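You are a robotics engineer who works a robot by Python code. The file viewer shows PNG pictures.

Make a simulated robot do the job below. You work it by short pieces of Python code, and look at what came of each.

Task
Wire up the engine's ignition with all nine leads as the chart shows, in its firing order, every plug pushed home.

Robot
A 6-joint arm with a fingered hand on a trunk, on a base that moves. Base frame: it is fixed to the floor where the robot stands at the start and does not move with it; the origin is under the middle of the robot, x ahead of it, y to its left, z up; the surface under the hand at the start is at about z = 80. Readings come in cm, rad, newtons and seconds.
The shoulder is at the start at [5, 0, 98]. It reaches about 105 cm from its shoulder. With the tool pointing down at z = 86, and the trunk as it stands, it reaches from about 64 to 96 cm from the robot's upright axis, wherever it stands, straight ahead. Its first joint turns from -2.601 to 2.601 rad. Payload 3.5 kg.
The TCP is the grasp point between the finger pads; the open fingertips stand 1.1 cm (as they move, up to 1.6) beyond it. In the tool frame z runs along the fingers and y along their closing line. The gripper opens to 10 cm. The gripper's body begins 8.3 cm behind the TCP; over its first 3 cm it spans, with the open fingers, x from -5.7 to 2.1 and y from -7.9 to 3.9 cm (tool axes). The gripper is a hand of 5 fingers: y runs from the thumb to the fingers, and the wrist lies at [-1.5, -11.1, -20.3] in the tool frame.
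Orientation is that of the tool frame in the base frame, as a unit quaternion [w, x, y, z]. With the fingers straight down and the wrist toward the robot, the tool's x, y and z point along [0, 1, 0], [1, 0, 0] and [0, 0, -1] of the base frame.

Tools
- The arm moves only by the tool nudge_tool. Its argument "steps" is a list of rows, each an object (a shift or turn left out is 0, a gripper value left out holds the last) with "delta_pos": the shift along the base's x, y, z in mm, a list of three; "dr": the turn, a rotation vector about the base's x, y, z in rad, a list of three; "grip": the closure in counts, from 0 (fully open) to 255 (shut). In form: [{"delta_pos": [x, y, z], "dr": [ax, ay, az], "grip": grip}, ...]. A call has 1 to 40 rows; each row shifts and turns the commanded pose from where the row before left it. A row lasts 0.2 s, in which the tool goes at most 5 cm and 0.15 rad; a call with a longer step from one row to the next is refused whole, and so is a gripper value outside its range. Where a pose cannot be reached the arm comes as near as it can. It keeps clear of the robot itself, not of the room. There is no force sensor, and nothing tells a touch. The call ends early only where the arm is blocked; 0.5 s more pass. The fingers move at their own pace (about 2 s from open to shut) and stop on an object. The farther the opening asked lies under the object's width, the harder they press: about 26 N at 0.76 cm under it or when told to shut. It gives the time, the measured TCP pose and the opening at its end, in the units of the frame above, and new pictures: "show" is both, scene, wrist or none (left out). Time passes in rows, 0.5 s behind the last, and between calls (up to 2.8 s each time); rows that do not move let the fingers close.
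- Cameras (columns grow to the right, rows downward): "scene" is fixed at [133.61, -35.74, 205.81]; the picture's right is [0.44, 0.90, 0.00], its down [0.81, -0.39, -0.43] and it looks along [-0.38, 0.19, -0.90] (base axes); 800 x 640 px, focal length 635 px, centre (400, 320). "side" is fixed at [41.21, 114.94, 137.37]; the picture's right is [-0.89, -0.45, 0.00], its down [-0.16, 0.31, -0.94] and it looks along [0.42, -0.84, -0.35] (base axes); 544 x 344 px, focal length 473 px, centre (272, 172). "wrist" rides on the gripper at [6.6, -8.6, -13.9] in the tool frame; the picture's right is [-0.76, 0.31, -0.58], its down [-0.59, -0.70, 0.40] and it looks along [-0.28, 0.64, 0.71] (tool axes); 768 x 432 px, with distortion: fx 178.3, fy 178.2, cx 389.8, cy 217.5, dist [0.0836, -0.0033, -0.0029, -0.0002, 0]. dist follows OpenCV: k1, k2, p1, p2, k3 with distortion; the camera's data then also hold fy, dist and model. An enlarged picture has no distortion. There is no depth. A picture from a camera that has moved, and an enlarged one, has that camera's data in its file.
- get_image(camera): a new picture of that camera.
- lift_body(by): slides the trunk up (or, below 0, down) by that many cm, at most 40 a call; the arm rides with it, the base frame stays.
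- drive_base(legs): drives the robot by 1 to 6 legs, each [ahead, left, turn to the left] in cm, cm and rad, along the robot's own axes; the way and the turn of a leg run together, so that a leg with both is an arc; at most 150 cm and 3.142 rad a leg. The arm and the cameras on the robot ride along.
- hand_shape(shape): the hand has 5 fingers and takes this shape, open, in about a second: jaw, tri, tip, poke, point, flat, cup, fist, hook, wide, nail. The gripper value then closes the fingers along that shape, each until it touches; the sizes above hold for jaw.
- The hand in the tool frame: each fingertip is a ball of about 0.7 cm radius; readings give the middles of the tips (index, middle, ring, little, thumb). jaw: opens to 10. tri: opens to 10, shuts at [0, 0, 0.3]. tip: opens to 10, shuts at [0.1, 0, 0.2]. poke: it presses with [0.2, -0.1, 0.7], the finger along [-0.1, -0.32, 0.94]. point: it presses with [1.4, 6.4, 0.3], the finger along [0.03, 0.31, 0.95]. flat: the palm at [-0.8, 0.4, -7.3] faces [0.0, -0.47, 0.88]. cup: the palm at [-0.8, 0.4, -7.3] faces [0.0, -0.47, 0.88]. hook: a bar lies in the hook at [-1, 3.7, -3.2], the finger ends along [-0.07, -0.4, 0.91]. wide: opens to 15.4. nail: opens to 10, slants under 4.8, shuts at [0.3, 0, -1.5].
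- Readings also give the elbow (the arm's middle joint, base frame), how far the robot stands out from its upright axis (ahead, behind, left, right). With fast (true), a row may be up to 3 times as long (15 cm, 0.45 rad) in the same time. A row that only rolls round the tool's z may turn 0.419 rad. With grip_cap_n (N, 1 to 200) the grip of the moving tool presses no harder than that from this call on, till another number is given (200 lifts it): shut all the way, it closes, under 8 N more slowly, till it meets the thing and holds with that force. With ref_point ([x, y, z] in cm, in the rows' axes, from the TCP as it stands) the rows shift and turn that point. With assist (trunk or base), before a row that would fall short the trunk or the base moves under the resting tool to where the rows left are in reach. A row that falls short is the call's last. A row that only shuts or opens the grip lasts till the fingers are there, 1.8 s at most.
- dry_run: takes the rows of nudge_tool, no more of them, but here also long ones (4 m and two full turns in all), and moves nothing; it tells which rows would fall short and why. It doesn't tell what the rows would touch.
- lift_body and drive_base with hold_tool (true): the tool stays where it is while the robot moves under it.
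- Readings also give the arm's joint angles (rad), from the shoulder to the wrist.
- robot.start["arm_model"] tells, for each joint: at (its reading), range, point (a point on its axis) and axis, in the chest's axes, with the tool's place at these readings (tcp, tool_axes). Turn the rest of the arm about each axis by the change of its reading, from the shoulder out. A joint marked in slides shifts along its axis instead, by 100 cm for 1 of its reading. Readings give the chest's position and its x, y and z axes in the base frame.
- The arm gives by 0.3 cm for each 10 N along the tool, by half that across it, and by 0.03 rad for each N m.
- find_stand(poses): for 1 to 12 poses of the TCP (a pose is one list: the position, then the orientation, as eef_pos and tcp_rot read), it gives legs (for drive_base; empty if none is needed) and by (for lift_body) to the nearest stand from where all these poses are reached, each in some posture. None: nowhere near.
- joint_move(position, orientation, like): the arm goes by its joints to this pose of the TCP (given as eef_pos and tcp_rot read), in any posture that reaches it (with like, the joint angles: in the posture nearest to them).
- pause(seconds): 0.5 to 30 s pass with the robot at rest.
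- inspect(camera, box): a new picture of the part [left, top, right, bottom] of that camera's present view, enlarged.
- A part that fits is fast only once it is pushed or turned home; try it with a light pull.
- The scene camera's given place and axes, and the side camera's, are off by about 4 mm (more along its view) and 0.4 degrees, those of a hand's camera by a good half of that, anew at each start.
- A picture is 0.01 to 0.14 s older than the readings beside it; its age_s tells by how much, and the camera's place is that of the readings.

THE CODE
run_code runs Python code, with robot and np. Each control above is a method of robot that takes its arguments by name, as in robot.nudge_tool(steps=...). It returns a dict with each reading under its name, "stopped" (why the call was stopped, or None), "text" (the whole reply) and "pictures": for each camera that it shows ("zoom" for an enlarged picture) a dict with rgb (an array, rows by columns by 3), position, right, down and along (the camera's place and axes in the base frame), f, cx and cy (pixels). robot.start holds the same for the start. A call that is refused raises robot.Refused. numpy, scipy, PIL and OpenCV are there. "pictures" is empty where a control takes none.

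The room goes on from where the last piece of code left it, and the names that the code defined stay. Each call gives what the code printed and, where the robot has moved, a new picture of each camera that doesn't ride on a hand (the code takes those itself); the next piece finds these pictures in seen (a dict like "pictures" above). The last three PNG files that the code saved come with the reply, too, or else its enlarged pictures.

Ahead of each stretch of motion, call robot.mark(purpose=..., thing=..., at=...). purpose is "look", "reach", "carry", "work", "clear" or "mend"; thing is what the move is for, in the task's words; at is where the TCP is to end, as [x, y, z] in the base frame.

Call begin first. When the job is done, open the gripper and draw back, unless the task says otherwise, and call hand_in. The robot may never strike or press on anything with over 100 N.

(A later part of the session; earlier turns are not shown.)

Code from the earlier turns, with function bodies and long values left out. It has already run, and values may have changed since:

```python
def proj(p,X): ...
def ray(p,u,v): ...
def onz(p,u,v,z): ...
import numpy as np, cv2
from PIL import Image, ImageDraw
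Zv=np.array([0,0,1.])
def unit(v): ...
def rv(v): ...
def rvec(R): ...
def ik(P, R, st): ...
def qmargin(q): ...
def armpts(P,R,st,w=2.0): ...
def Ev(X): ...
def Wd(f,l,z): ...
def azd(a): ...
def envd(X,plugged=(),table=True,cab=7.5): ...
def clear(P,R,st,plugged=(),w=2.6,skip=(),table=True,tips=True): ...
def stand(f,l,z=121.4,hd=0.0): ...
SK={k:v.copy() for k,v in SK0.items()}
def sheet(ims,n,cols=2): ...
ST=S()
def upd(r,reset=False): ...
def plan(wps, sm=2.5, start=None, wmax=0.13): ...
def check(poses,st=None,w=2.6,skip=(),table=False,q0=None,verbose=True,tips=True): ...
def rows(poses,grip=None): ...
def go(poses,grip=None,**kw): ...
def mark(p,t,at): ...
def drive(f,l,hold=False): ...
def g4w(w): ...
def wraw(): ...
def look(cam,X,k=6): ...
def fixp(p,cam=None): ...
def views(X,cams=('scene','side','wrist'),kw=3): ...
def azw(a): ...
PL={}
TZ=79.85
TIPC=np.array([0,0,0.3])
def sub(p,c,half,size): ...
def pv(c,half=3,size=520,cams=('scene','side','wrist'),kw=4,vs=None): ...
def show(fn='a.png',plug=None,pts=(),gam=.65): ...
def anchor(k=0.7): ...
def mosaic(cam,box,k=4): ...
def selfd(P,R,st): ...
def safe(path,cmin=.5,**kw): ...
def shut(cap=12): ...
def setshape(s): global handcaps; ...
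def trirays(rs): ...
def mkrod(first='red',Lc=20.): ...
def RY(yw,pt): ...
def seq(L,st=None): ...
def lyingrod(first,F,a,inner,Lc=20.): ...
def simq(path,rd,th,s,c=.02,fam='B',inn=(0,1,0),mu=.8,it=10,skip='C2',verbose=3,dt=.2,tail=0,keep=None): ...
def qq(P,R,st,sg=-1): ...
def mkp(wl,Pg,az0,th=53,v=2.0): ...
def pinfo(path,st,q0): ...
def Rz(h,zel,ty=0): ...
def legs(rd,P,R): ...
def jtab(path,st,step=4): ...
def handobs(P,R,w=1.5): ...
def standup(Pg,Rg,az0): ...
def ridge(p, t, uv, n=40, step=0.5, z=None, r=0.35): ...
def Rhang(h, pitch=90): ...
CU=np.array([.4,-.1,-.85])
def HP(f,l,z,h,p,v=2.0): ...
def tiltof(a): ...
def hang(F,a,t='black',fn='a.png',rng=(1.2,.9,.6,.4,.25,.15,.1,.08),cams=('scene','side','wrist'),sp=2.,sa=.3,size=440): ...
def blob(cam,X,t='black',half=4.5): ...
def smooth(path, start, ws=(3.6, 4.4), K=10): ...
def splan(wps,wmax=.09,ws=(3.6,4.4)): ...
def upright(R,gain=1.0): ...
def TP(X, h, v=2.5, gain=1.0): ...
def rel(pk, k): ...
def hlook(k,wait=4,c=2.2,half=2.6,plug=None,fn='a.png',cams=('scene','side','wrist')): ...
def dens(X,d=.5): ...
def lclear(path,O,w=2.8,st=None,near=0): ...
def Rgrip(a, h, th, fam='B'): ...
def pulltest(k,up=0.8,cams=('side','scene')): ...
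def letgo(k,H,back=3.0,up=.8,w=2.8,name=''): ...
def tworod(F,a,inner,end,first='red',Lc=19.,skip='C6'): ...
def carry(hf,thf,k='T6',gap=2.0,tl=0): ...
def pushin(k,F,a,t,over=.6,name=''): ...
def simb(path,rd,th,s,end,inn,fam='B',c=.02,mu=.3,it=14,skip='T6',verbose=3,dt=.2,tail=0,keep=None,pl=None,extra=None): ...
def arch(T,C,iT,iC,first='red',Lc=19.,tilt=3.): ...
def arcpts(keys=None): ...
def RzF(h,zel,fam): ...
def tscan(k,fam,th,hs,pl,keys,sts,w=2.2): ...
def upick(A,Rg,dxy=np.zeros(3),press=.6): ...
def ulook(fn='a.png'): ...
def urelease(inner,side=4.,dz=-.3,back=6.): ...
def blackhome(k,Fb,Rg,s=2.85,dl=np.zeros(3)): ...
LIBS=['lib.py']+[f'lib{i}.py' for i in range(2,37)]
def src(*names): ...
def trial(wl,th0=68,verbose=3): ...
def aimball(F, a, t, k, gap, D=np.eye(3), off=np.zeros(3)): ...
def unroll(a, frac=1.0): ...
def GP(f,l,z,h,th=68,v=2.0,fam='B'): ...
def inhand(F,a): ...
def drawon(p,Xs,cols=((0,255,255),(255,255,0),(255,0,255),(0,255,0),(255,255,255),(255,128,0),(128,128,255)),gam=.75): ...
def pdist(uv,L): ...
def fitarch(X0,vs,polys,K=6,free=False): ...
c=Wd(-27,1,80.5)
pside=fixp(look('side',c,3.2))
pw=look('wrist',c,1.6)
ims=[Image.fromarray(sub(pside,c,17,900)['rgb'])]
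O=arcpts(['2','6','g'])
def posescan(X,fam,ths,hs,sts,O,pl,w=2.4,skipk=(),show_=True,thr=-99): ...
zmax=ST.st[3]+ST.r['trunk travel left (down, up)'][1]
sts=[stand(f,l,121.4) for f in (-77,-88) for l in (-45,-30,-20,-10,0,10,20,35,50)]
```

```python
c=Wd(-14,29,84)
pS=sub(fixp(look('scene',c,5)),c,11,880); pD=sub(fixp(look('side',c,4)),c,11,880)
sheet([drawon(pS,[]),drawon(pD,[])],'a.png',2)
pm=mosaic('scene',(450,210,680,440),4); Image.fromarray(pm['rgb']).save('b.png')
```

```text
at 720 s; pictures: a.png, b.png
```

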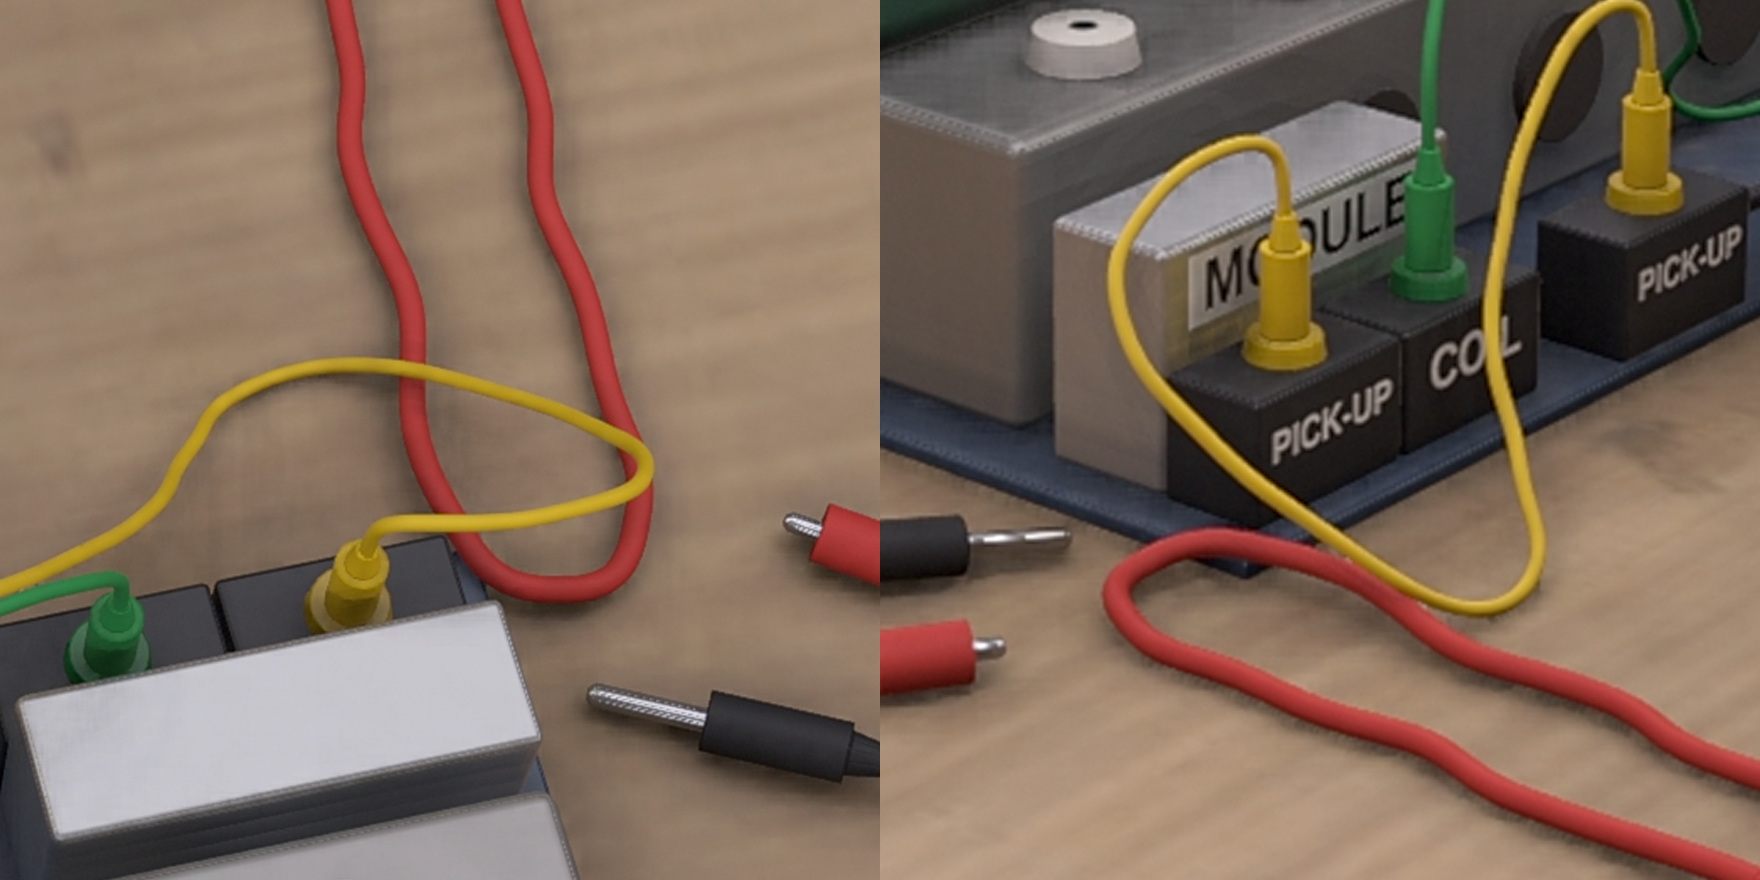

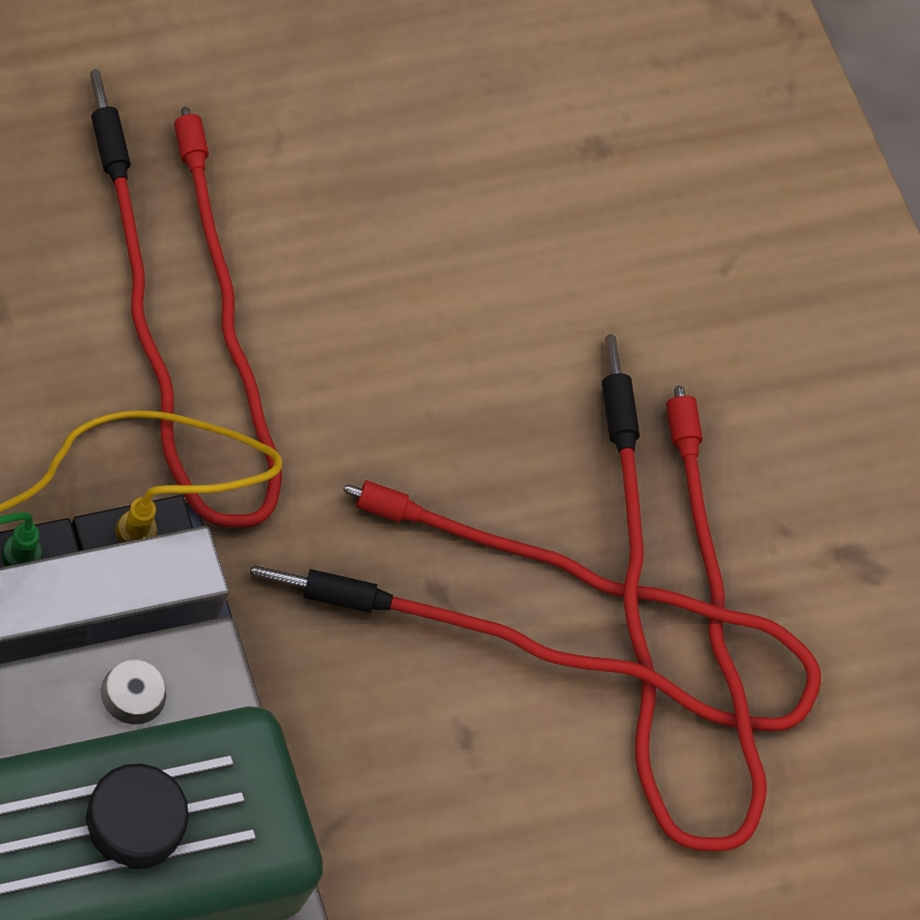

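```python
U=ridge(pm,'red',[(745,617),(770,628)],n=26,step=.5)
E=Ev(U); print(E[:,:2].round(1).tolist())
Fb=onz(pm,305,582,TZ+.8); Fr=onz(pm,362,493,TZ+.8); print('plugs',Ev(Fb),Ev(Fr))
mid=(Fb+Fr)/2; 
d=np.linalg.norm((U-mid)[:,:2],axis=1); i=d.argmax(); print('far',i,Ev(U[i]),d[i],'az',azw(U[i]-mid)+13.7)
T=np.gradient(U,axis=0); print([(j,round(azw(T[j])+13.7)) for j in range(6,20)])
pD=sub(fixp(look('side',U[i],6)),U[i],6,700); pS=sub(fixp(look('scene',U[i],6)),U[i],6,700)
sheet([drawon(pS,[U]),drawon(pD,[U])],'a.png',2)
print(ST.r['stands out'])
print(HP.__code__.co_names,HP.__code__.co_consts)
src('nailcaps')
```

```text
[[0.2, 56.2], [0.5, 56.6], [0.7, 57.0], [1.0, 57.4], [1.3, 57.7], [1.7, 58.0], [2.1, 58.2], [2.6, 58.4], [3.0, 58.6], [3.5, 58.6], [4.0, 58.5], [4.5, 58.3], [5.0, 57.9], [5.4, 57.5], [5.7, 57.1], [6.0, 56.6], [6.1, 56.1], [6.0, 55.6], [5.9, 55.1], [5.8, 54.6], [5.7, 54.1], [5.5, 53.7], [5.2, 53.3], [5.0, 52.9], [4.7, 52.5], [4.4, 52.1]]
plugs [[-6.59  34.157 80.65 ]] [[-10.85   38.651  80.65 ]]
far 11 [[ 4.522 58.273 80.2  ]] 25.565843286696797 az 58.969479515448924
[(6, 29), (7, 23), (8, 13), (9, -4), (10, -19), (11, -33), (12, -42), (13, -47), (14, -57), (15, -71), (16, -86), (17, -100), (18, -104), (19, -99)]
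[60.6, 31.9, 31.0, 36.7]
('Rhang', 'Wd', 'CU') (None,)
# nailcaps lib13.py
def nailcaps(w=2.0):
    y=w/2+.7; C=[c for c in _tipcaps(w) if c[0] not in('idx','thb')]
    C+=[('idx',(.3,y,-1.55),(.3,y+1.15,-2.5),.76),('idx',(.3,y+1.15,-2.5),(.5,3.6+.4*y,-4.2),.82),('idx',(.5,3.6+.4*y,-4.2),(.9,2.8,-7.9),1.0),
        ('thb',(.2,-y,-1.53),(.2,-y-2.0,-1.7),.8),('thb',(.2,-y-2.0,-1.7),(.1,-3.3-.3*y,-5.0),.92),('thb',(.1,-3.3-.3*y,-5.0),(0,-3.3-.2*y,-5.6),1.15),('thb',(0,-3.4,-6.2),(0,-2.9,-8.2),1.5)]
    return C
at 720 s; pictures: a.png
```

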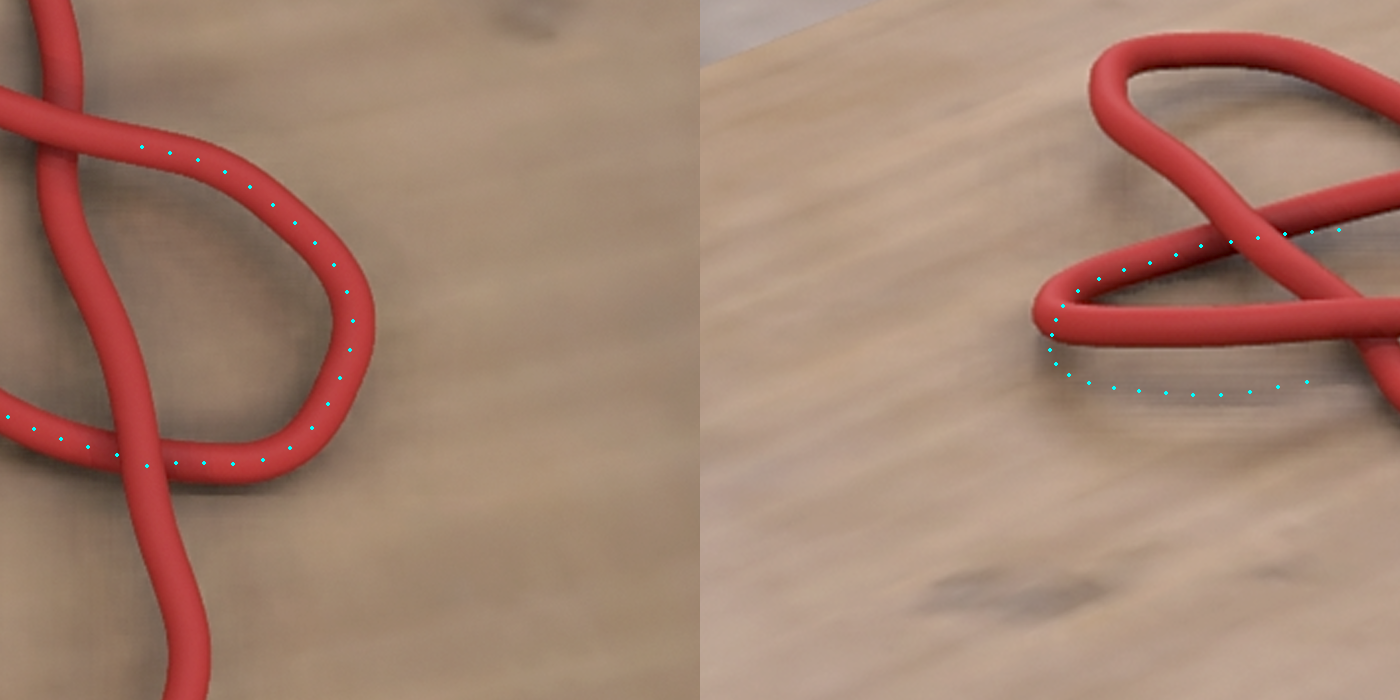

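```python
sidepoly=np.array([(1400,313),(1300,318),(1200,325),(1120,327),(1075,325),(1053,317),(1052,303),(1075,285),(1130,263),(1200,242),(1300,213),(1400,187)])-[700,0]
uv=proj(pS,U); U3=[]
for j,(u,v) in enumerate(uv):
    zs=np.arange(80.1,82,.02); X=np.array([onz(pS,u,v,z) for z in zs]); L=sidepoly[:6] if j<13 else sidepoly[4:]
    d=pdist(proj(pD,X),L); U3.append(X[d.argmin()])
U3=np.array(U3); print(Ev(U3).round(2).tolist())
```

```text
[[0.52, 55.7, 81.16], [0.75, 56.12, 81.2], [0.99, 56.52, 81.24], [1.29, 56.88, 81.26], [1.63, 57.21, 81.24], [2.01, 57.49, 81.2], [2.4, 57.75, 81.16], [2.81, 57.98, 81.1], [3.24, 58.17, 81.04], [3.71, 58.27, 80.94], [4.2, 58.2, 80.84], [4.64, 58.04, 80.68], [5.02, 57.78, 80.46], [5.44, 57.37, 80.54], [5.76, 57.01, 80.4], [5.99, 56.54, 80.32], [6.08, 56.04, 80.26], [6.04, 55.52, 80.28], [5.92, 55.04, 80.3], [5.81, 54.56, 80.3], [5.75, 54.07, 80.28], [5.49, 53.6, 80.36], [5.27, 53.16, 80.42], [5.04, 52.73, 80.48], [4.79, 52.31, 80.56], [4.51, 51.92, 80.64]]
at 720 s; pictures: none, as the robot has not moved
```

```python
code='''
def leanrod(k,az,tilt=6.,oop=0.):
    a=unit(-Zv-azd(az)*np.tan(np.radians(tilt))-azd(az+90)*np.tan(np.radians(oop))); rd=mkrod('black',19.); rd.hand=None
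    rd.settle(SK[k]-a*1.95,a,azd(az),(),k,it=90,mu=.8); return rd
def pushscan(k,rd,fam,ths,hs,sts,O,pl,w=2.6,s=2.6,top_=8):
    out=[]; own=dens(rd.X[2:-3]); red=dens(rd.X[-3:-1]); sb=SK[k]
    for th in ths:
        for h in hs:
            R=RzF(h,th,fam); best=None; poses=[(sb+Zv*(s+1.95)-R@TIPC,R),(sb+Zv*s-R@TIPC,R)]
            for st in sts:
                m=min(max(qmargin(x) for x in ik(P,R,st)) for P,R in poses)
                if m<.05 or selfd(*poses[1],st)<0: continue
                Xa,r,n=armpts(*poses[1],st,w); D=envd(Xa,pl,True,cab=3.4); c=min((float((d-r).min().round(1)),kk,str(n[(d-r).argmin()])) for kk,d in D.items() if kk!='s'+k)
                a=lclear(poses,O,w,st); o=lclear(poses[:1],own,w,st,near=3.); rr=lclear(poses,red,w,st)[0]-.45
                sc=min(c[0],.8)*3+min(a[0],1.5)+min(o[0],1)*2+min(rr,.5)*2
                if best is None or sc>best[0]+.01: best=(round(sc,1),fam,th,h,Ev([st[0],st[1],st[3]])[0][:2].round().tolist(),c,a,'own',o[:2],'red',round(rr,1))
            if best: out.append(best)
    out.sort(key=lambda x:-x[0])
    for r_ in out[:top_]: print(*r_)
'''
open('lib39.py','w').write(code); exec(code); LIBS.append('lib39.py')
sts=[stand(-77,l,121.4) for l in (-40,-25,-10,0,10,20,30,40)]
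for k in ('C5','C4'):
  for az in (72,90,110):
    rd=leanrod(k,az); print('==',k,az,rd.info())
    pushscan(k,rd,'B',(45,55,65,73),range(-10,61,10),sts,O,ST.plugged,top_=4)
```

```text
== C5 72 ('free plug F', [1.5, -8.4, 89.8], 'az', -108, 'el', -71, 'top', [3.4, -2.8, 114.4], 'M', [-314.0, 102.0, 0.0])
4.9 B 45 10 [-77.0, -10.0] (0.8, 'sCT', 'lit') (-0.5, 'cam', 1, [-9.6, -6.5, 106.5]) own (2.7, 'thb') red 2.4
4.7 B 55 30 [-77.0, 10.0] (1.2, 'chart', 'boom') (-0.7, 'cam', 0, [-8.6, -8.7, 109.6]) own (2.7, 'thb') red 2.9
4.6 B 55 20 [-77.0, 0.0] (1.4, 'sCT', 'lit') (-0.8, 'cam', 0, [-8.8, -8.2, 108.8]) own (2.6, 'thb') red 2.6
4.5 B 65 40 [-77.0, -40.0] (0.9, 'cover', 'idx') (-0.9, 'plm', 0, [-2.0, -18.9, 102.0]) own (2.3, 'mid') red 3.3
== C5 90 ('free plug F', [-0.0, -8.2, 89.8], 'az', -90, 'el', -71, 'top', [-0.0, -2.3, 114.4], 'M', [-330.0, -0.0, 0.0])
4.9 B 45 10 [-77.0, -10.0] (0.8, 'sCT', 'lit') (-0.5, 'cam', 1, [-9.6, -6.5, 106.5]) own (2.5, 'thb') red 1.9
4.7 B 55 30 [-77.0, 10.0] (1.2, 'chart', 'boom') (-0.7, 'cam', 0, [-8.6, -8.7, 109.6]) own (2.4, 'thb') red 2.4
4.6 B 55 20 [-77.0, 0.0] (1.4, 'sCT', 'lit') (-0.8, 'cam', 0, [-8.8, -8.2, 108.8]) own (2.3, 'thb') red 2.2
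4.5 B 65 40 [-77.0, -40.0] (0.9, 'cover', 'idx') (-0.9, 'plm', 0, [-2.0, -18.9, 102.0]) own (2.1, 'mid') red 2.8
== C5 110 ('free plug F', [-1.7, -8.5, 89.8], 'az', -70, 'el', -71, 'top', [-3.7, -2.9, 114.4], 'M', [-310.0, -113.0, 0.0])
4.9 B 45 10 [-77.0, -10.0] (0.8, 'sCT', 'lit') (-0.5, 'cam', 1, [-9.6, -6.5, 106.5]) own (2.3, 'thb') red 1.4
4.7 B 55 30 [-77.0, 10.0] (1.2, 'chart', 'boom') (-0.7, 'cam', 0, [-8.6, -8.7, 109.6]) own (2.1, 'thb') red 1.9
4.6 B 55 20 [-77.0, 0.0] (1.4, 'sCT', 'lit') (-0.8, 'cam', 0, [-8.8, -8.2, 108.8]) own (1.4, 'cam') red 1.6
4.5 B 65 40 [-77.0, -40.0] (0.9, 'cover', 'idx') (-0.9, 'plm', 0, [-2.0, -18.9, 102.0]) own (1.4, 'cam') red 2.2
== C4 72 ('free plug F', [1.5, 0.4, 89.8], 'az', -108, 'el', -71, 'top', [3.4, 6.0, 114.4], 'M', [-314.0, 102.0, 0.0])
5.5 B 45 -10 [-77.0, -25.0] (1.9, 'cover', 'thb') (0.1, 'fln', 0, [-12.4, 2.1, 107.2]) own (2.4, 'thb') red 1.8
5.2 B 45 50 [-77.0, 10.0] (0.7, 'cover', 'idx') (0.1, 'fln', 0, [-10.1, -5.6, 105.4]) own (3.2, 'idx') red 3.6
4.9 B 55 -10 [-77.0, 30.0] (1.9, 'cover', 'thb') (-0.5, 'fln', 0, [-11.7, 3.8, 109.6]) own (2.1, 'thb') red 1.8
4.8 B 45 60 [-77.0, 20.0] (0.5, 'chart', 'boom') (0.3, 'cam', 1, [-9.8, -6.2, 106.1]) own (3.1, 'idx') red 4.0
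== C4 90 ('free plug F', [-0.0, 0.6, 89.8], 'az', -90, 'el', -71, 'top', [-0.0, 6.5, 114.4], 'M', [-330.0, -0.0, 0.0])
5.5 B 45 -10 [-77.0, -25.0] (1.9, 'cover', 'thb') (0.1, 'fln', 0, [-12.4, 2.1, 107.2]) own (2.3, 'thb') red 1.4
5.2 B 45 50 [-77.0, 10.0] (0.7, 'cover', 'idx') (0.1, 'fln', 0, [-10.1, -5.6, 105.4]) own (3.0, 'thb') red 3.0
4.8 B 45 60 [-77.0, 20.0] (0.5, 'chart', 'boom') (0.3, 'cam', 1, [-9.8, -6.2, 106.1]) own (3.1, 'thb') red 3.3
4.3 B 45 40 [-77.0, -10.0] (1.0, 'chart', 'boom') (-1.1, 'fln', 0, [-10.6, -4.7, 104.3]) own (2.8, 'thb') red 2.8
== C4 110 ('free plug F', [-1.7, 0.3, 89.8], 'az', -70, 'el', -71, 'top', [-3.7, 5.9, 114.4], 'M', [-310.0, -113.0, 0.0])
5.2 B 45 50 [-77.0, 10.0] (0.7, 'cover', 'idx') (0.1, 'fln', 0, [-10.1, -5.6, 105.4]) own (2.7, 'thb') red 2.4
4.8 B 45 60 [-77.0, 20.0] (0.5, 'chart', 'boom') (0.3, 'cam', 1, [-9.8, -6.2, 106.1]) own (2.8, 'thb') red 2.8
4.3 B 45 40 [-77.0, -10.0] (1.0, 'chart', 'boom') (-1.1, 'fln', 0, [-10.6, -4.7, 104.3]) own (2.6, 'thb') red 2.2
4.1 B 55 -10 [-77.0, 30.0] (1.9, 'cover', 'thb') (-0.5, 'fln', 0, [-11.7, 3.8, 109.6]) own (0.6, 'cam') red 1.4
at 720 s; pictures: none, as the robot has not moved
```

```python
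A=U3[10].copy(); hU=71.
Rg=rv(azd(hU)*np.radians(-4))@Rhang(hU,-2)
if (Rg[:,2]@azd(hU+90))>0: Rg=rv(azd(hU)*np.radians(4))@Rhang(hU,-2)
Rfix=Rhang(58.3,-2).T@Rg
setshape('nail')
Pg=np.array([A[0],A[1],A[2]+.15])-Rg@np.array([.25,0,-1.55])
for l in (55,62,68):
    st=stand(-77,l,ST.st[3],ST.st[2]); print(l,[q.round(2) for q in ik(Pg,Rg,st)],selfd(Pg,Rg,st))
print(ST.q)
setshape('tip')
# drive check
d=Wd(-77,64,0)-np.array([ST.st[0],ST.st[1],0]); Oall=arcpts()
for t in np.linspace(0,1,8):
    st=(ST.st[0]+d[0]*t,ST.st[1]+d[1]*t,ST.st[2],ST.st[3]); P=ST.P+d*t
    print(round(t,2),clear(P,ST.R,st,ST.plugged),lclear([(P,ST.R)],Oall,2.3,st))
```

```text
55 [array([ 0.02,  1.3 ,  0.  ,  0.34, -0.61, -1.61,  2.18]), array([ 0.02,  1.3 ,  0.  ,  0.34,  2.53,  1.61, -0.96])] 6.670850943988658
62 [array([ 0.11,  1.29,  0.  ,  0.33, -0.64, -1.56,  2.12]), array([ 0.11,  1.29,  0.  ,  0.33,  2.5 ,  1.56, -1.03])] 6.774041416286277
68 [array([ 0.19,  1.29,  0.  ,  0.32, -0.66, -1.52,  2.06]), array([ 0.19,  1.29,  0.  ,  0.32,  2.48,  1.52, -1.08])] 6.851168816293914
[ 0.438  1.468  0.     0.019 -0.552 -1.019  1.803]
0.0 (2.63, 'pT2', 'idx') (3.0, 'idx', 0, [-14.9, -3.0, 96.8])
0.14 (3.88, 'sT5', 'idx') (4.4, 'idx', 0, [-13.1, -0.1, 95.8])
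0.29 (5.82, 'sT5', 'idx') (8.0, 'plm', 0, [-12.7, 1.6, 106.5])
0.43 (7.1, 'pMC', 'thb') (7.9, 'idx', 0, [-8.2, 15.9, 93.5])
0.57 (6.6, 'pMP', 'thb') (8.5, 'idx', 0, [-9.0, 18.1, 91.6])
0.71 (6.62, 'pMP', 'idx') (12.2, 'idx', 0, [-9.3, 18.5, 90.8])
0.86 (10.55, 'pMP', 'idx') (17.4, 'idx', 0, [-9.7, 19.1, 89.5])
1.0 (16.23, 'pMP', 'idx') (23.1, 'mid', 0, [-9.7, 19.1, 89.5])
at 720 s; pictures: none, as the robot has not moved
```

```python
Rg=rv(azd(hU)*np.radians(-10))@Rhang(hU,0)
if (Rg[:,2]@azd(hU+90))>0: Rg=rv(azd(hU)*np.radians(10))@Rhang(hU,0)
Rfix=Rhang(58.3,-2).T@Rg
Pg=np.array([A[0],A[1],A[2]+.15])-Rg@np.array([.25,0,-1.55])
st=stand(-77,66,ST.st[3],ST.st[2]); print(ik(Pg,Rg,st)[0].round(3))
mark('reach','bend of a red lead',Pg)
drive(-77,66)
print(ik(Pg,Rg,ST.st)[0].round(3))
```

```text
[ 0.161  1.286  0.     0.304 -0.664 -1.437  2.148]
t 727.4 P [93.56 14.97 97.57] E [-14.599  38.052  97.57 ] err [0. 0. 0.] rerr [0. 0. 0.] w 2.23 stopped stopped in leg 1: the robot was blocked (the scanner: something stands in the base's way); the commanded pose is now the measured one
   q [ 0.438  1.468  0.     0.019 -0.552 -1.019  1.803] stand [-77.934  58.198 120.99 ] -0.03 idx [0.01 1.88 0.46] thb [-0.01 -1.99  0.3 ]
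[ 0.061  1.294  0.     0.319 -0.643 -1.502  2.221]
at 727 s; pictures: scene, side
```

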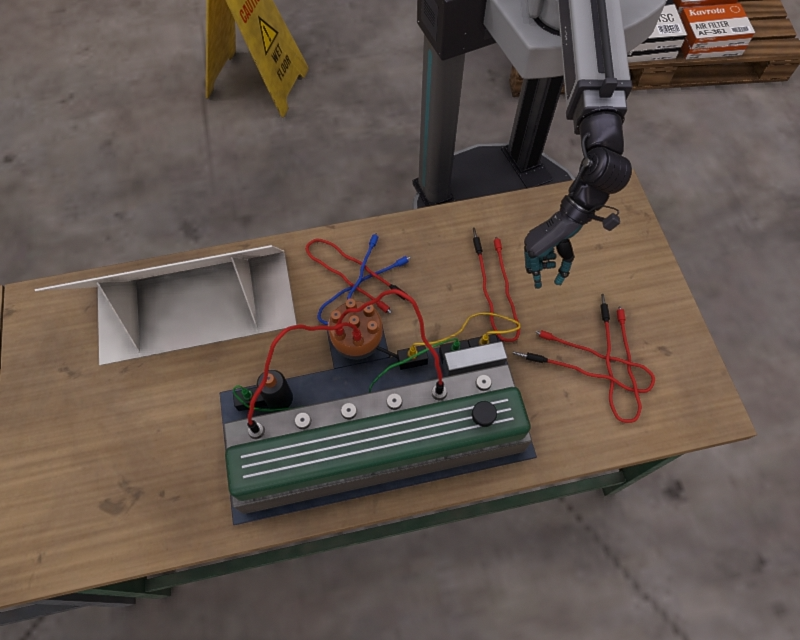

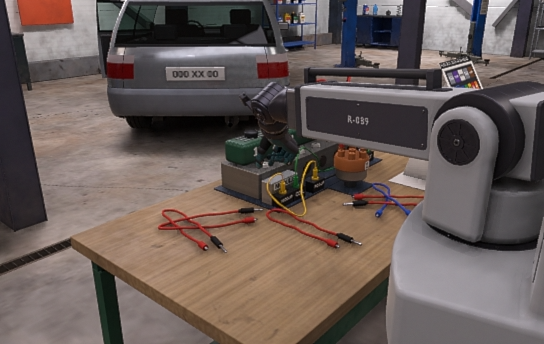

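```python
upd(robot.hand_shape(shape='nail')); setshape('nail')
Ph=Pg+Zv*1.8
path=plan([(Wd(-3,52,93),rv(rvec(Rg@ST.Rc.T)*.7)@ST.Rc,3.),(Ph+Zv*3,Rg,2.5),(Ph,Rg,1.2)],sm=2.5)
R4pts=np.array([onz(pm,u,v,81.3) for u,v in [(700,520),(715,590),(720,640),(738,695),(748,750),(759,790),(745,835),(710,845)]])
print(lclear([(Pg,Rg)],dens(R4pts),1.9),clear(Pg,Rg,ST.st,ST.plugged,w=1.9))
if safe(path,.5,w=3,table=True):
    go(path,grip=g4w(1.9)); anchor()
    pv(A+Zv*1.2,3.2,size=600,kw=4); show('a.png',None,pts=[A,ST.P+ST.R@ST.tips[0],ST.P+ST.R@ST.tips[4]])
```

```text
(0.5, 'idx', 0, [3.1, 53.9, 81.3]) (0.31, 'table', 'thb')
rows 17 clear (2.11, 'table', 'thb', 16) qmargin (np.float64(0.084), 16, array([ 0.06,  1.32,  0.  ,  0.31, -0.64, -1.52,  2.21])) jump 0.07 qend [ 0.06  1.32  0.    0.31 -0.64 -1.52  2.21]
   self 6.74
t 732.6 P [116.43  30.05  80.93] E [ 4.106 58.066 80.93 ] err [-0.14  -0.097 -0.29 ] rerr [ 0.    -0.003 -0.004] w 1.86 stopped None
   q [ 0.063  1.312  0.     0.314 -0.639 -1.515  2.211] stand [-78.002  58.182 121.   ] -0.03 idx [ 0.32  1.73 -1.41] thb [ 0.24 -1.79 -1.54]
anchor: cam-tcp [ 0.083 -0.026 -0.003] Pc [116.501  30.07   81.016]
at 733 s; pictures: scene, side, a.png
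```

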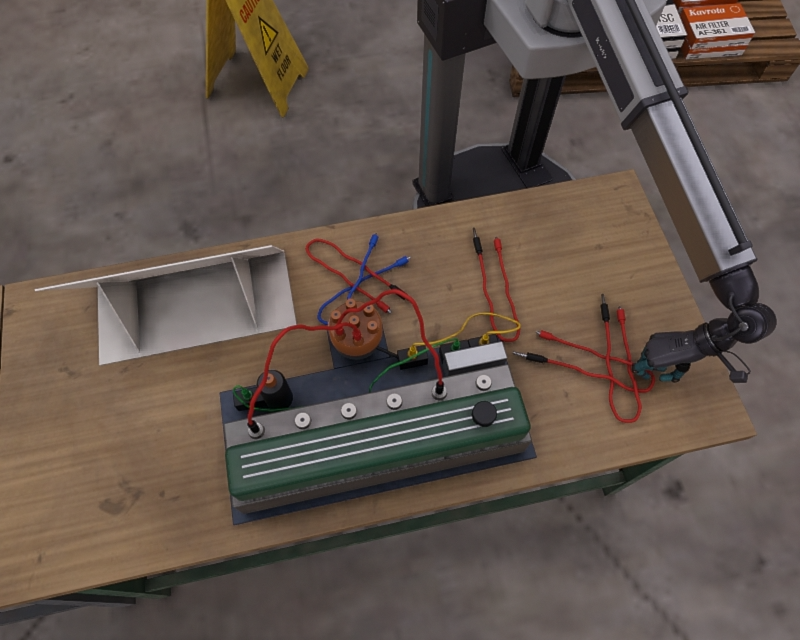

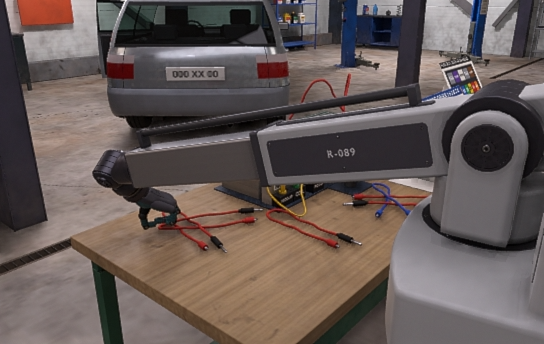

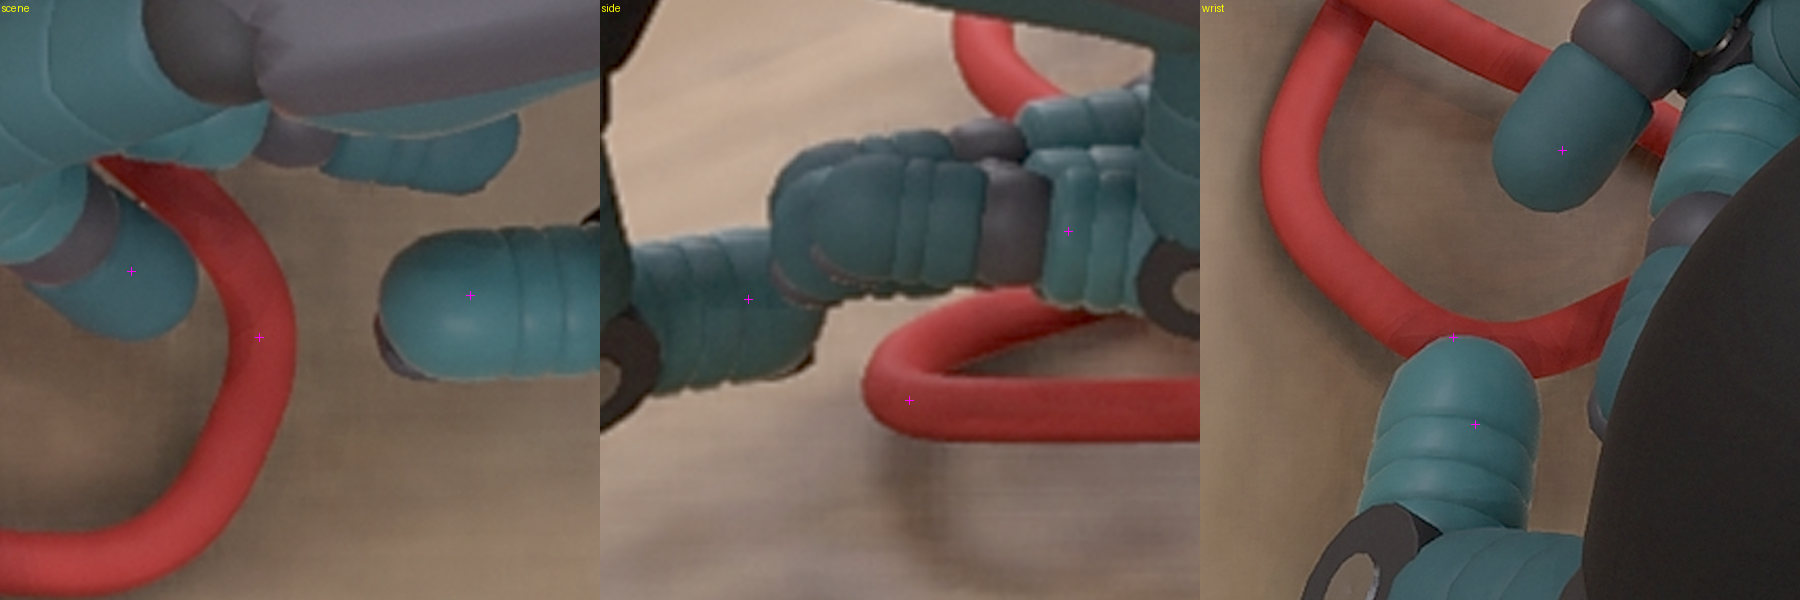

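```python
redleg=np.vstack([[onz(pm,u,v,81.0) for u,v in [(680,599),(718,611)]],U3[:8]])
print(lclear([(Pg,Rg)],dens(redleg),1.9),lclear([(Pg,Rg)],redleg[1:2],1.9),lclear([(Pg,Rg)],dens(R4pts),1.9))
X,r,n=armpts(Pg,Rg,ST.st,1.9); print({k:round(float((X[n==k,2]-r[n==k]).min()-TZ),2) for k in ('idx','thb','mid','rng','lit')})
```

```text
(-0.1, 'mid', 0, [2.3, 57.7, 81.2]) (1.1, 'mid', 0, [-0.3, 54.6, 81.0]) (0.5, 'idx', 0, [3.1, 53.9, 81.3])
{'idx': 0.39, 'thb': 0.31, 'mid': 1.46, 'rng': 1.77, 'lit': 2.74}
at 733 s; pictures: none, as the robot has not moved
```

```python
go(plan([(Pg,Rg,.5)],sm=1.5)); print((ST.P+ST.tips@ST.R.T)[[0,4],2]-TZ); shut(6)
def HQ(f,l,z,h,p,v=2.0):
    R=Rhang(h,p)@Rfix; return (Wd(f,l,z)-R@CU,R,v)
mark('carry','red lead by its bend',Wd(-8,46,113))
if ST.w>.1:
    go(plan([(ST.Pc+Zv*3.2-azd(58)*.3,rv(np.cross(Zv,azd(58))*-.1)@ST.Rc,.8)],sm=1.5))
ulook()
```

```text
t 733.9 P [116.66  30.15  79.52] E [ 4.306 58.217 79.52 ] err [0.09  0.003 0.1  ] rerr [ 0.    -0.003 -0.004] w 1.86 stopped None
   q [ 0.061  1.293  0.     0.319 -0.641 -1.501  2.224] stand [-77.992  58.184 121.   ] -0.03 idx [ 0.32  1.73 -1.41] thb [ 0.24 -1.79 -1.54]
[1.111 1.232]
t 735.6 P [116.66  30.16  79.52] E [ 4.304 58.227 79.52 ] err [0.09  0.013 0.1  ] rerr [ 0.    -0.003 -0.004] w 0.13 stopped None
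   q [ 0.061  1.295  0.     0.319 -0.641 -1.501  2.224] stand [-77.992  58.184 121.   ] -0.03 idx [ 0.43  0.69 -1.61] thb [ 0.32 -1.09 -1.47]
t 737.2 P [116.34  29.92  82.8 ] E [ 4.049 57.918 82.8  ] err [-0.016 -0.017  0.18 ] rerr [-0.001 -0.002  0.005] w 0.13 stopped None
   q [ 0.084  1.339  0.     0.295 -0.574 -1.461  2.196] stand [-77.999  58.172 121.   ] -0.03 idx [ 0.43  0.69 -1.61] thb [ 0.34 -0.99 -1.45]
at 737 s; pictures: scene, side, a.png
```

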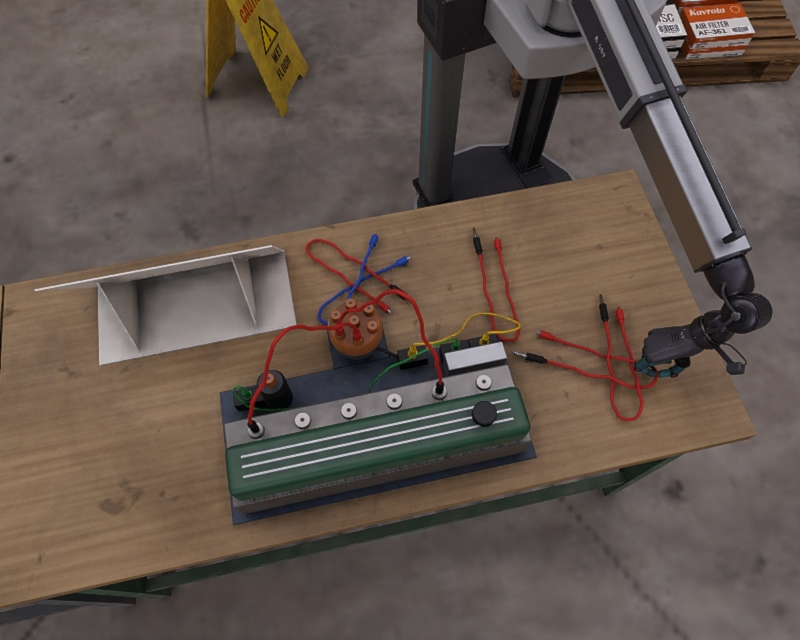

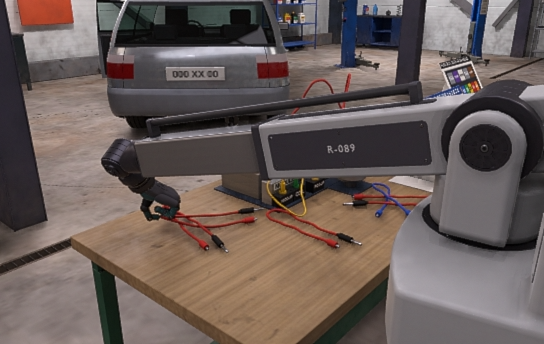

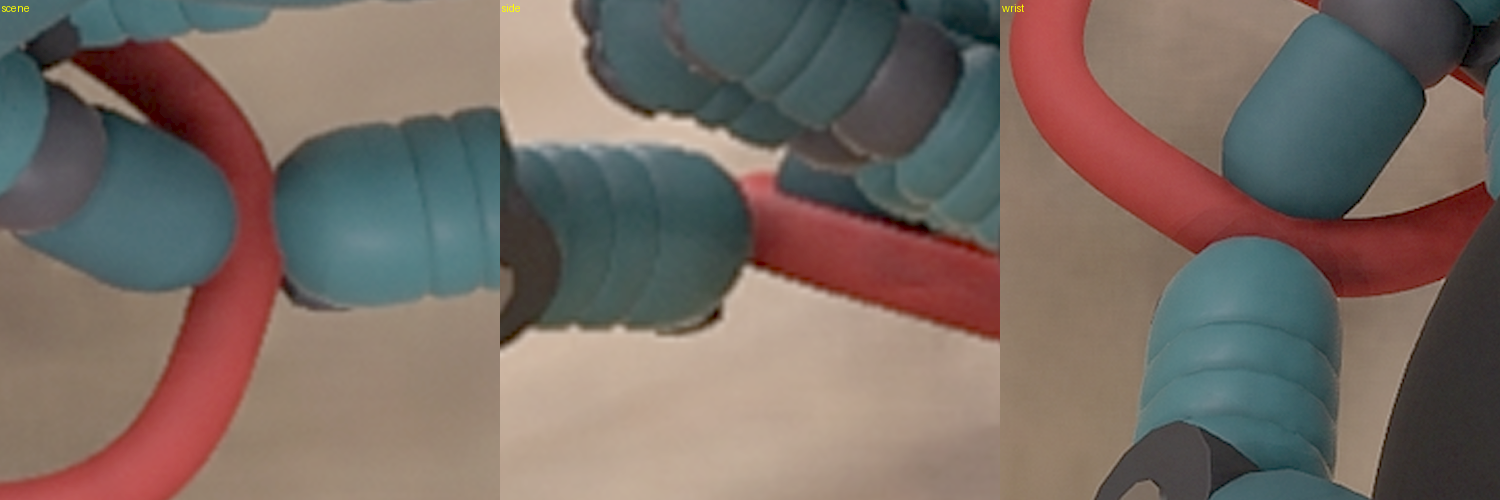

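```python
path=splan([HQ(2.5,56.5,91,58,30,1.5),HQ(-1,53,101,58,58,1.8),HQ(-5,49,108,58,80,1.6),HQ(-8,47,116,56,90,1.4)])
if safe(path,.5,w=.5,table=True):
    go(path); upd(robot.pause(seconds=2))
c=Wd(-6,48,96); vs=[sub(fixp(look(cn,c,k)),c,24,800) for cn,k in (('scene',2),('side',1.5))]; sheet([drawon(p,[]) for p in vs],'a.png',2)
```

```text
rows 32 clear (3.51, 'table', 'idx', 0) qmargin (np.float64(0.181), 0, array([ 0.08,  1.34,  0.  ,  0.3 , -0.57, -1.46,  2.2 ])) jump 0.08 qend [ 0.67  1.64  0.    0.06  0.94 -1.23  1.64]
   self 6.79
t 744.3 P [102.61  22.87 116.1 ] E [ -7.65   47.851 116.1  ] err [ 0.015 -0.031  0.22 ] rerr [-0.001  0.    -0.002] w 0.14 stopped None
   q [ 0.667  1.646  0.     0.059  0.939 -1.232  1.637] stand [-77.767  58.063 120.99 ] -0.03 idx [ 0.43  0.69 -1.61] thb [ 0.34 -0.99 -1.45]
at 746 s; pictures: scene, side, a.png
```

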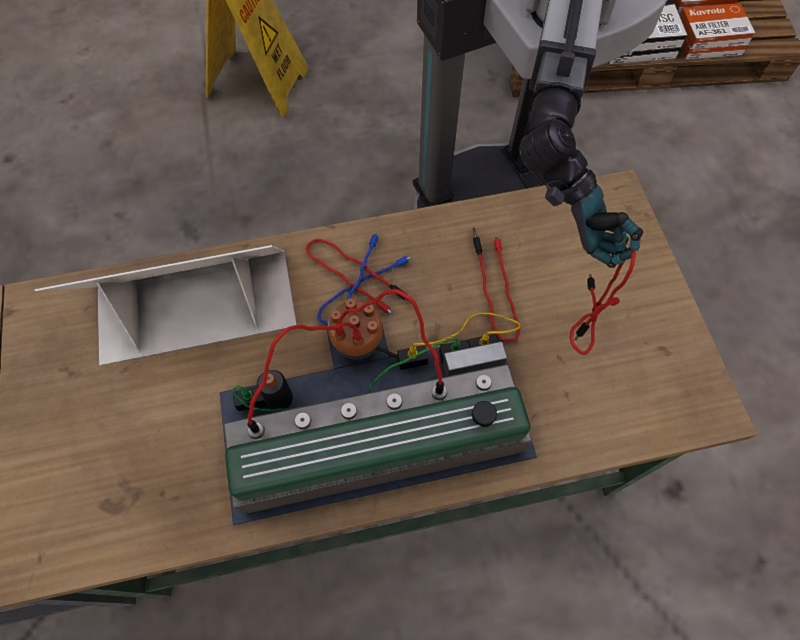

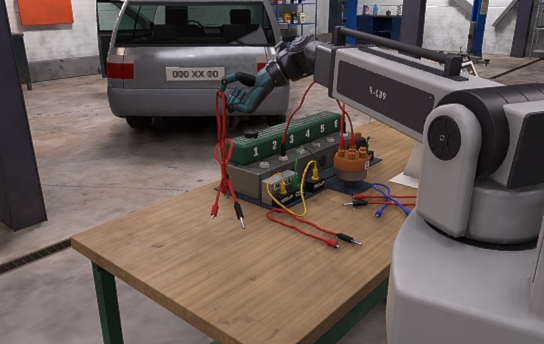

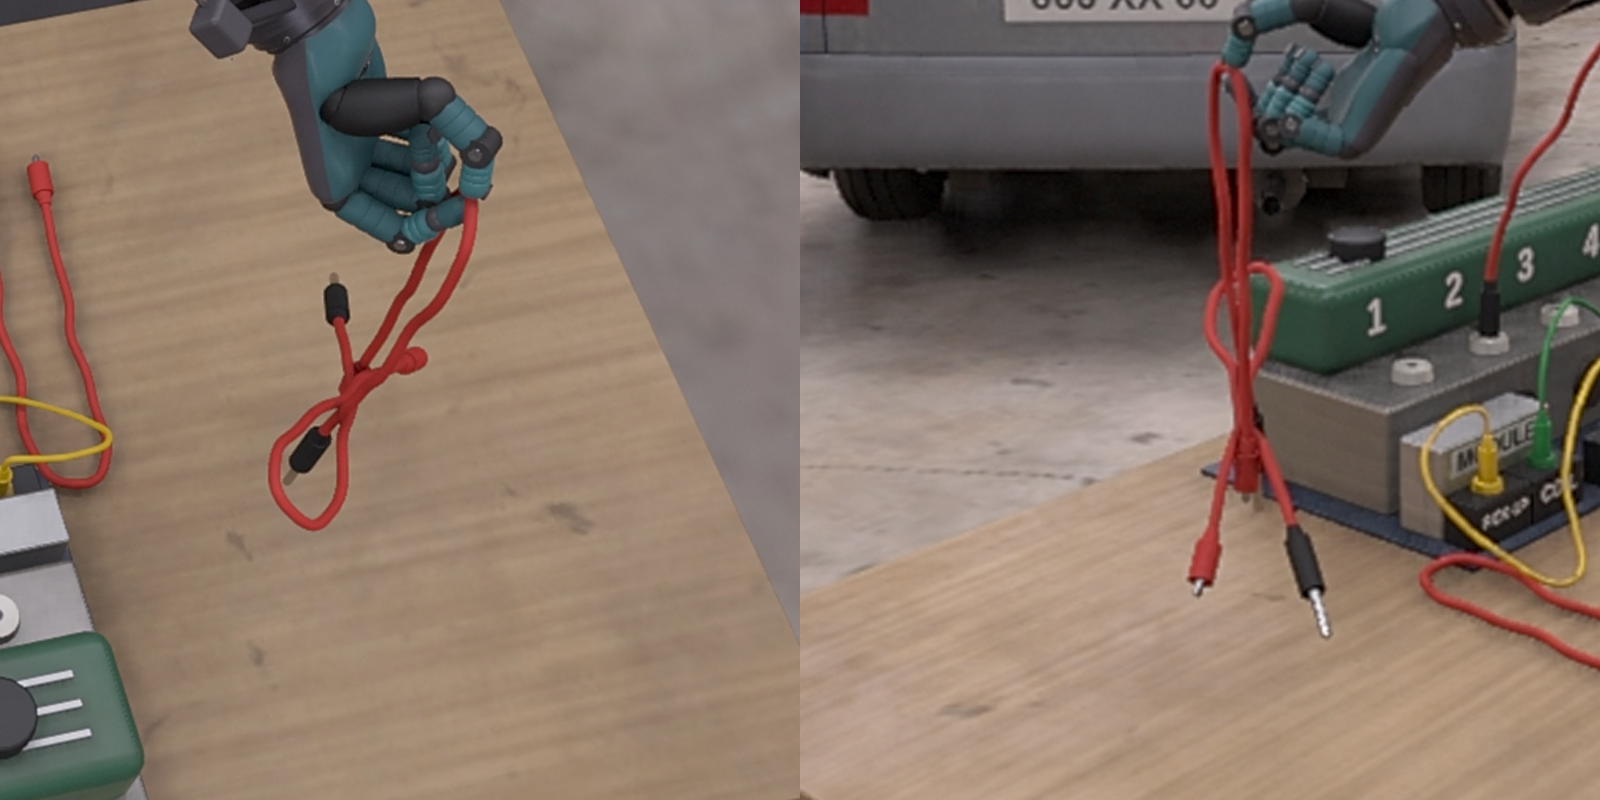

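```python
def tri2(a,b,vs_=None):
    v=vs_ or vs; Y,e=trirays([ray(v[0],*a),ray(v[1],b[0]-v[0]['rgb'].shape[1],b[1])]); return Ev(Y)[0].round(1),e
print('R4 black tip',tri2((334,275),(1327,637)),'R4 red tip',tri2((420,357),(1198,595)),'R3 black tip',tri2((287,483),(1258,512)),'R4 U',tri2((315,526),(1262,266)),'knot',tri2((355,385),(1243,415)))
c=Wd(-9,46,93)
vz=views(c,('scene','side','wrist'),kw=2.5) if False else None
wraw()
vz=[sub(fixp(look(cn,c,k)),c,11,660) for cn,k in (('scene',4),('side',3),('wrist',2.5))]; sheet([drawon(p,[],gam=.6) for p in vz],'a.png',3)
```

```text
R4 black tip (array([-19.6,  51.5,  86. ]), [0.04, 0.04]) R4 red tip (array([-12.1,  54.3,  87.3]), [0.02, 0.02]) R3 black tip (array([-5.5, 43.1, 86.9]), [0.01, 0.01]) R4 U (array([  1.2,  37.5, 100.6]), [1.41, 1.41]) knot (array([-7.9, 46.2, 95. ]), [0.08, 0.08])
at 746 s; pictures: a.png
```

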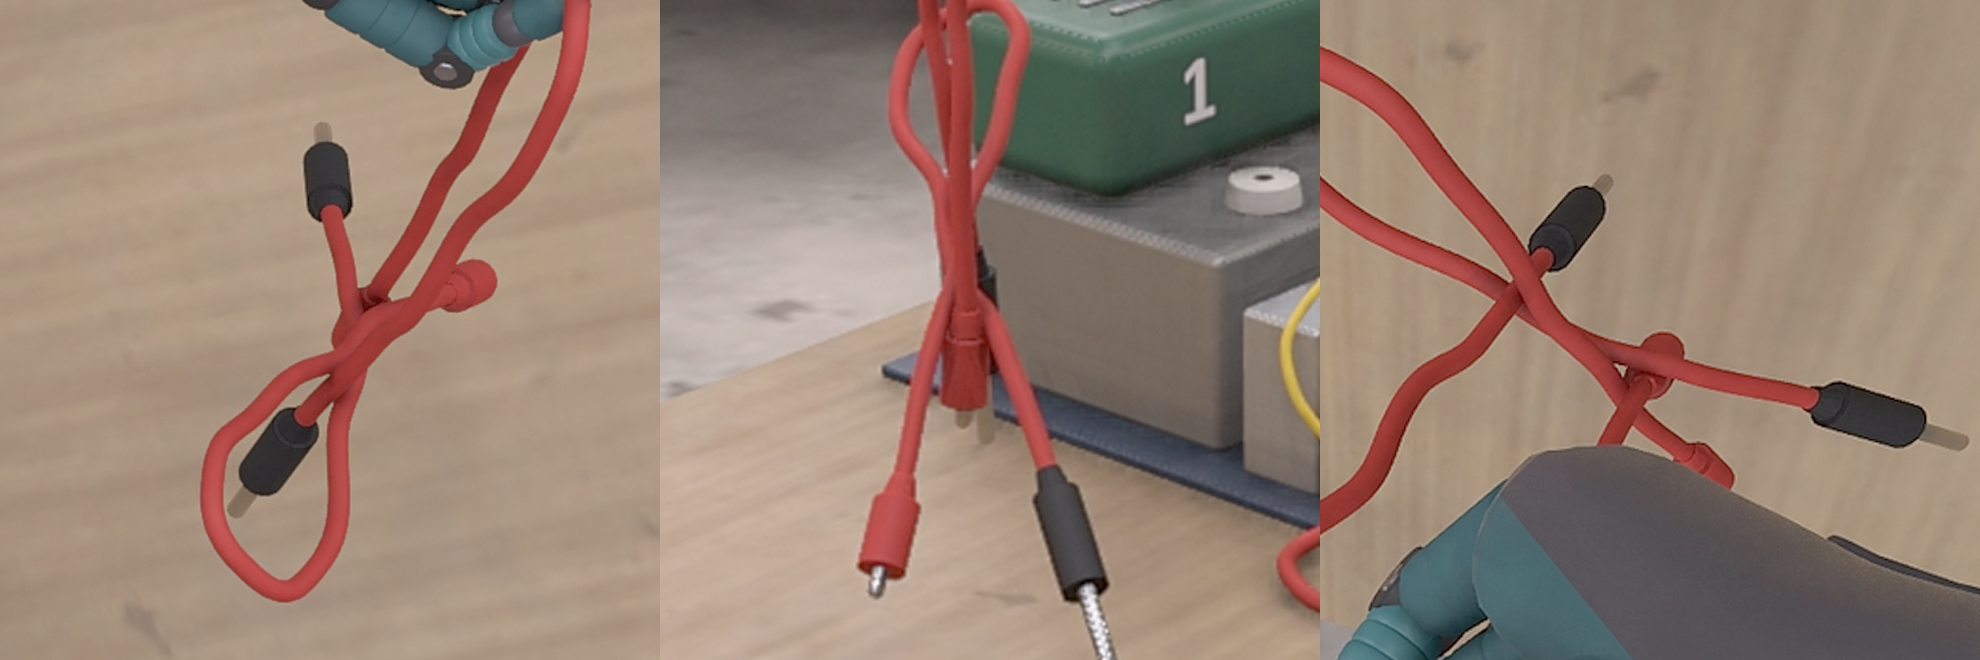

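```python
path=splan([HQ(-19,52,124,68,90,1.6)])
Pe,Re=path[-1]
shake=[(Pe-Zv*11,Re),(Pe+Zv*1,Re),(Pe+Zv*1,Re),(Pe+Zv*1,Re)]
print(safe(path,.5,w=.5,table=True), check(shake,w=.5,table=True))
print(robot.dry_run(steps=rows(path+shake,None))['text'][:300])
```

```text
rows 18 clear (24.25, 'pMP', 'plm', 0) qmargin (np.float64(-0.055), 17, array([ 0.71,  1.83,  0.  , -0.01,  0.98, -1.54,  1.64])) jump 0.03 qend [ 0.71  1.83  0.   -0.01  0.98 -1.54  1.64]
   self 6.89
rows 4 clear (27.27, 'pMP', 'plm', 0) qmargin (np.float64(-0.131), 0, array([ 0.71,  1.59,  0.  , -0.03,  1.  , -1.41,  1.44])) jump 0.26 qend [ 0.71  1.85  0.   -0.01  0.98 -1.55  1.66]
False (27.27, np.float64(-0.131), np.float64(0.2571717419510604), array([ 0.713,  1.848,  0.   , -0.008,  0.984, -1.555,  1.659]))
would fall short: row 13, 14, 15, 16, 17, 18, 19, 20, 21, 22 (row 13: joint 3 at its end (1 is at the shoulder); short by 1.0 cm and 0.017 rad; the last pose is in reach with the trunk moved by -5.0 cm; with assist the robot looks for a place from which the rows are in reach)
fingertips at the last
at 746 s; pictures: scene, side
```

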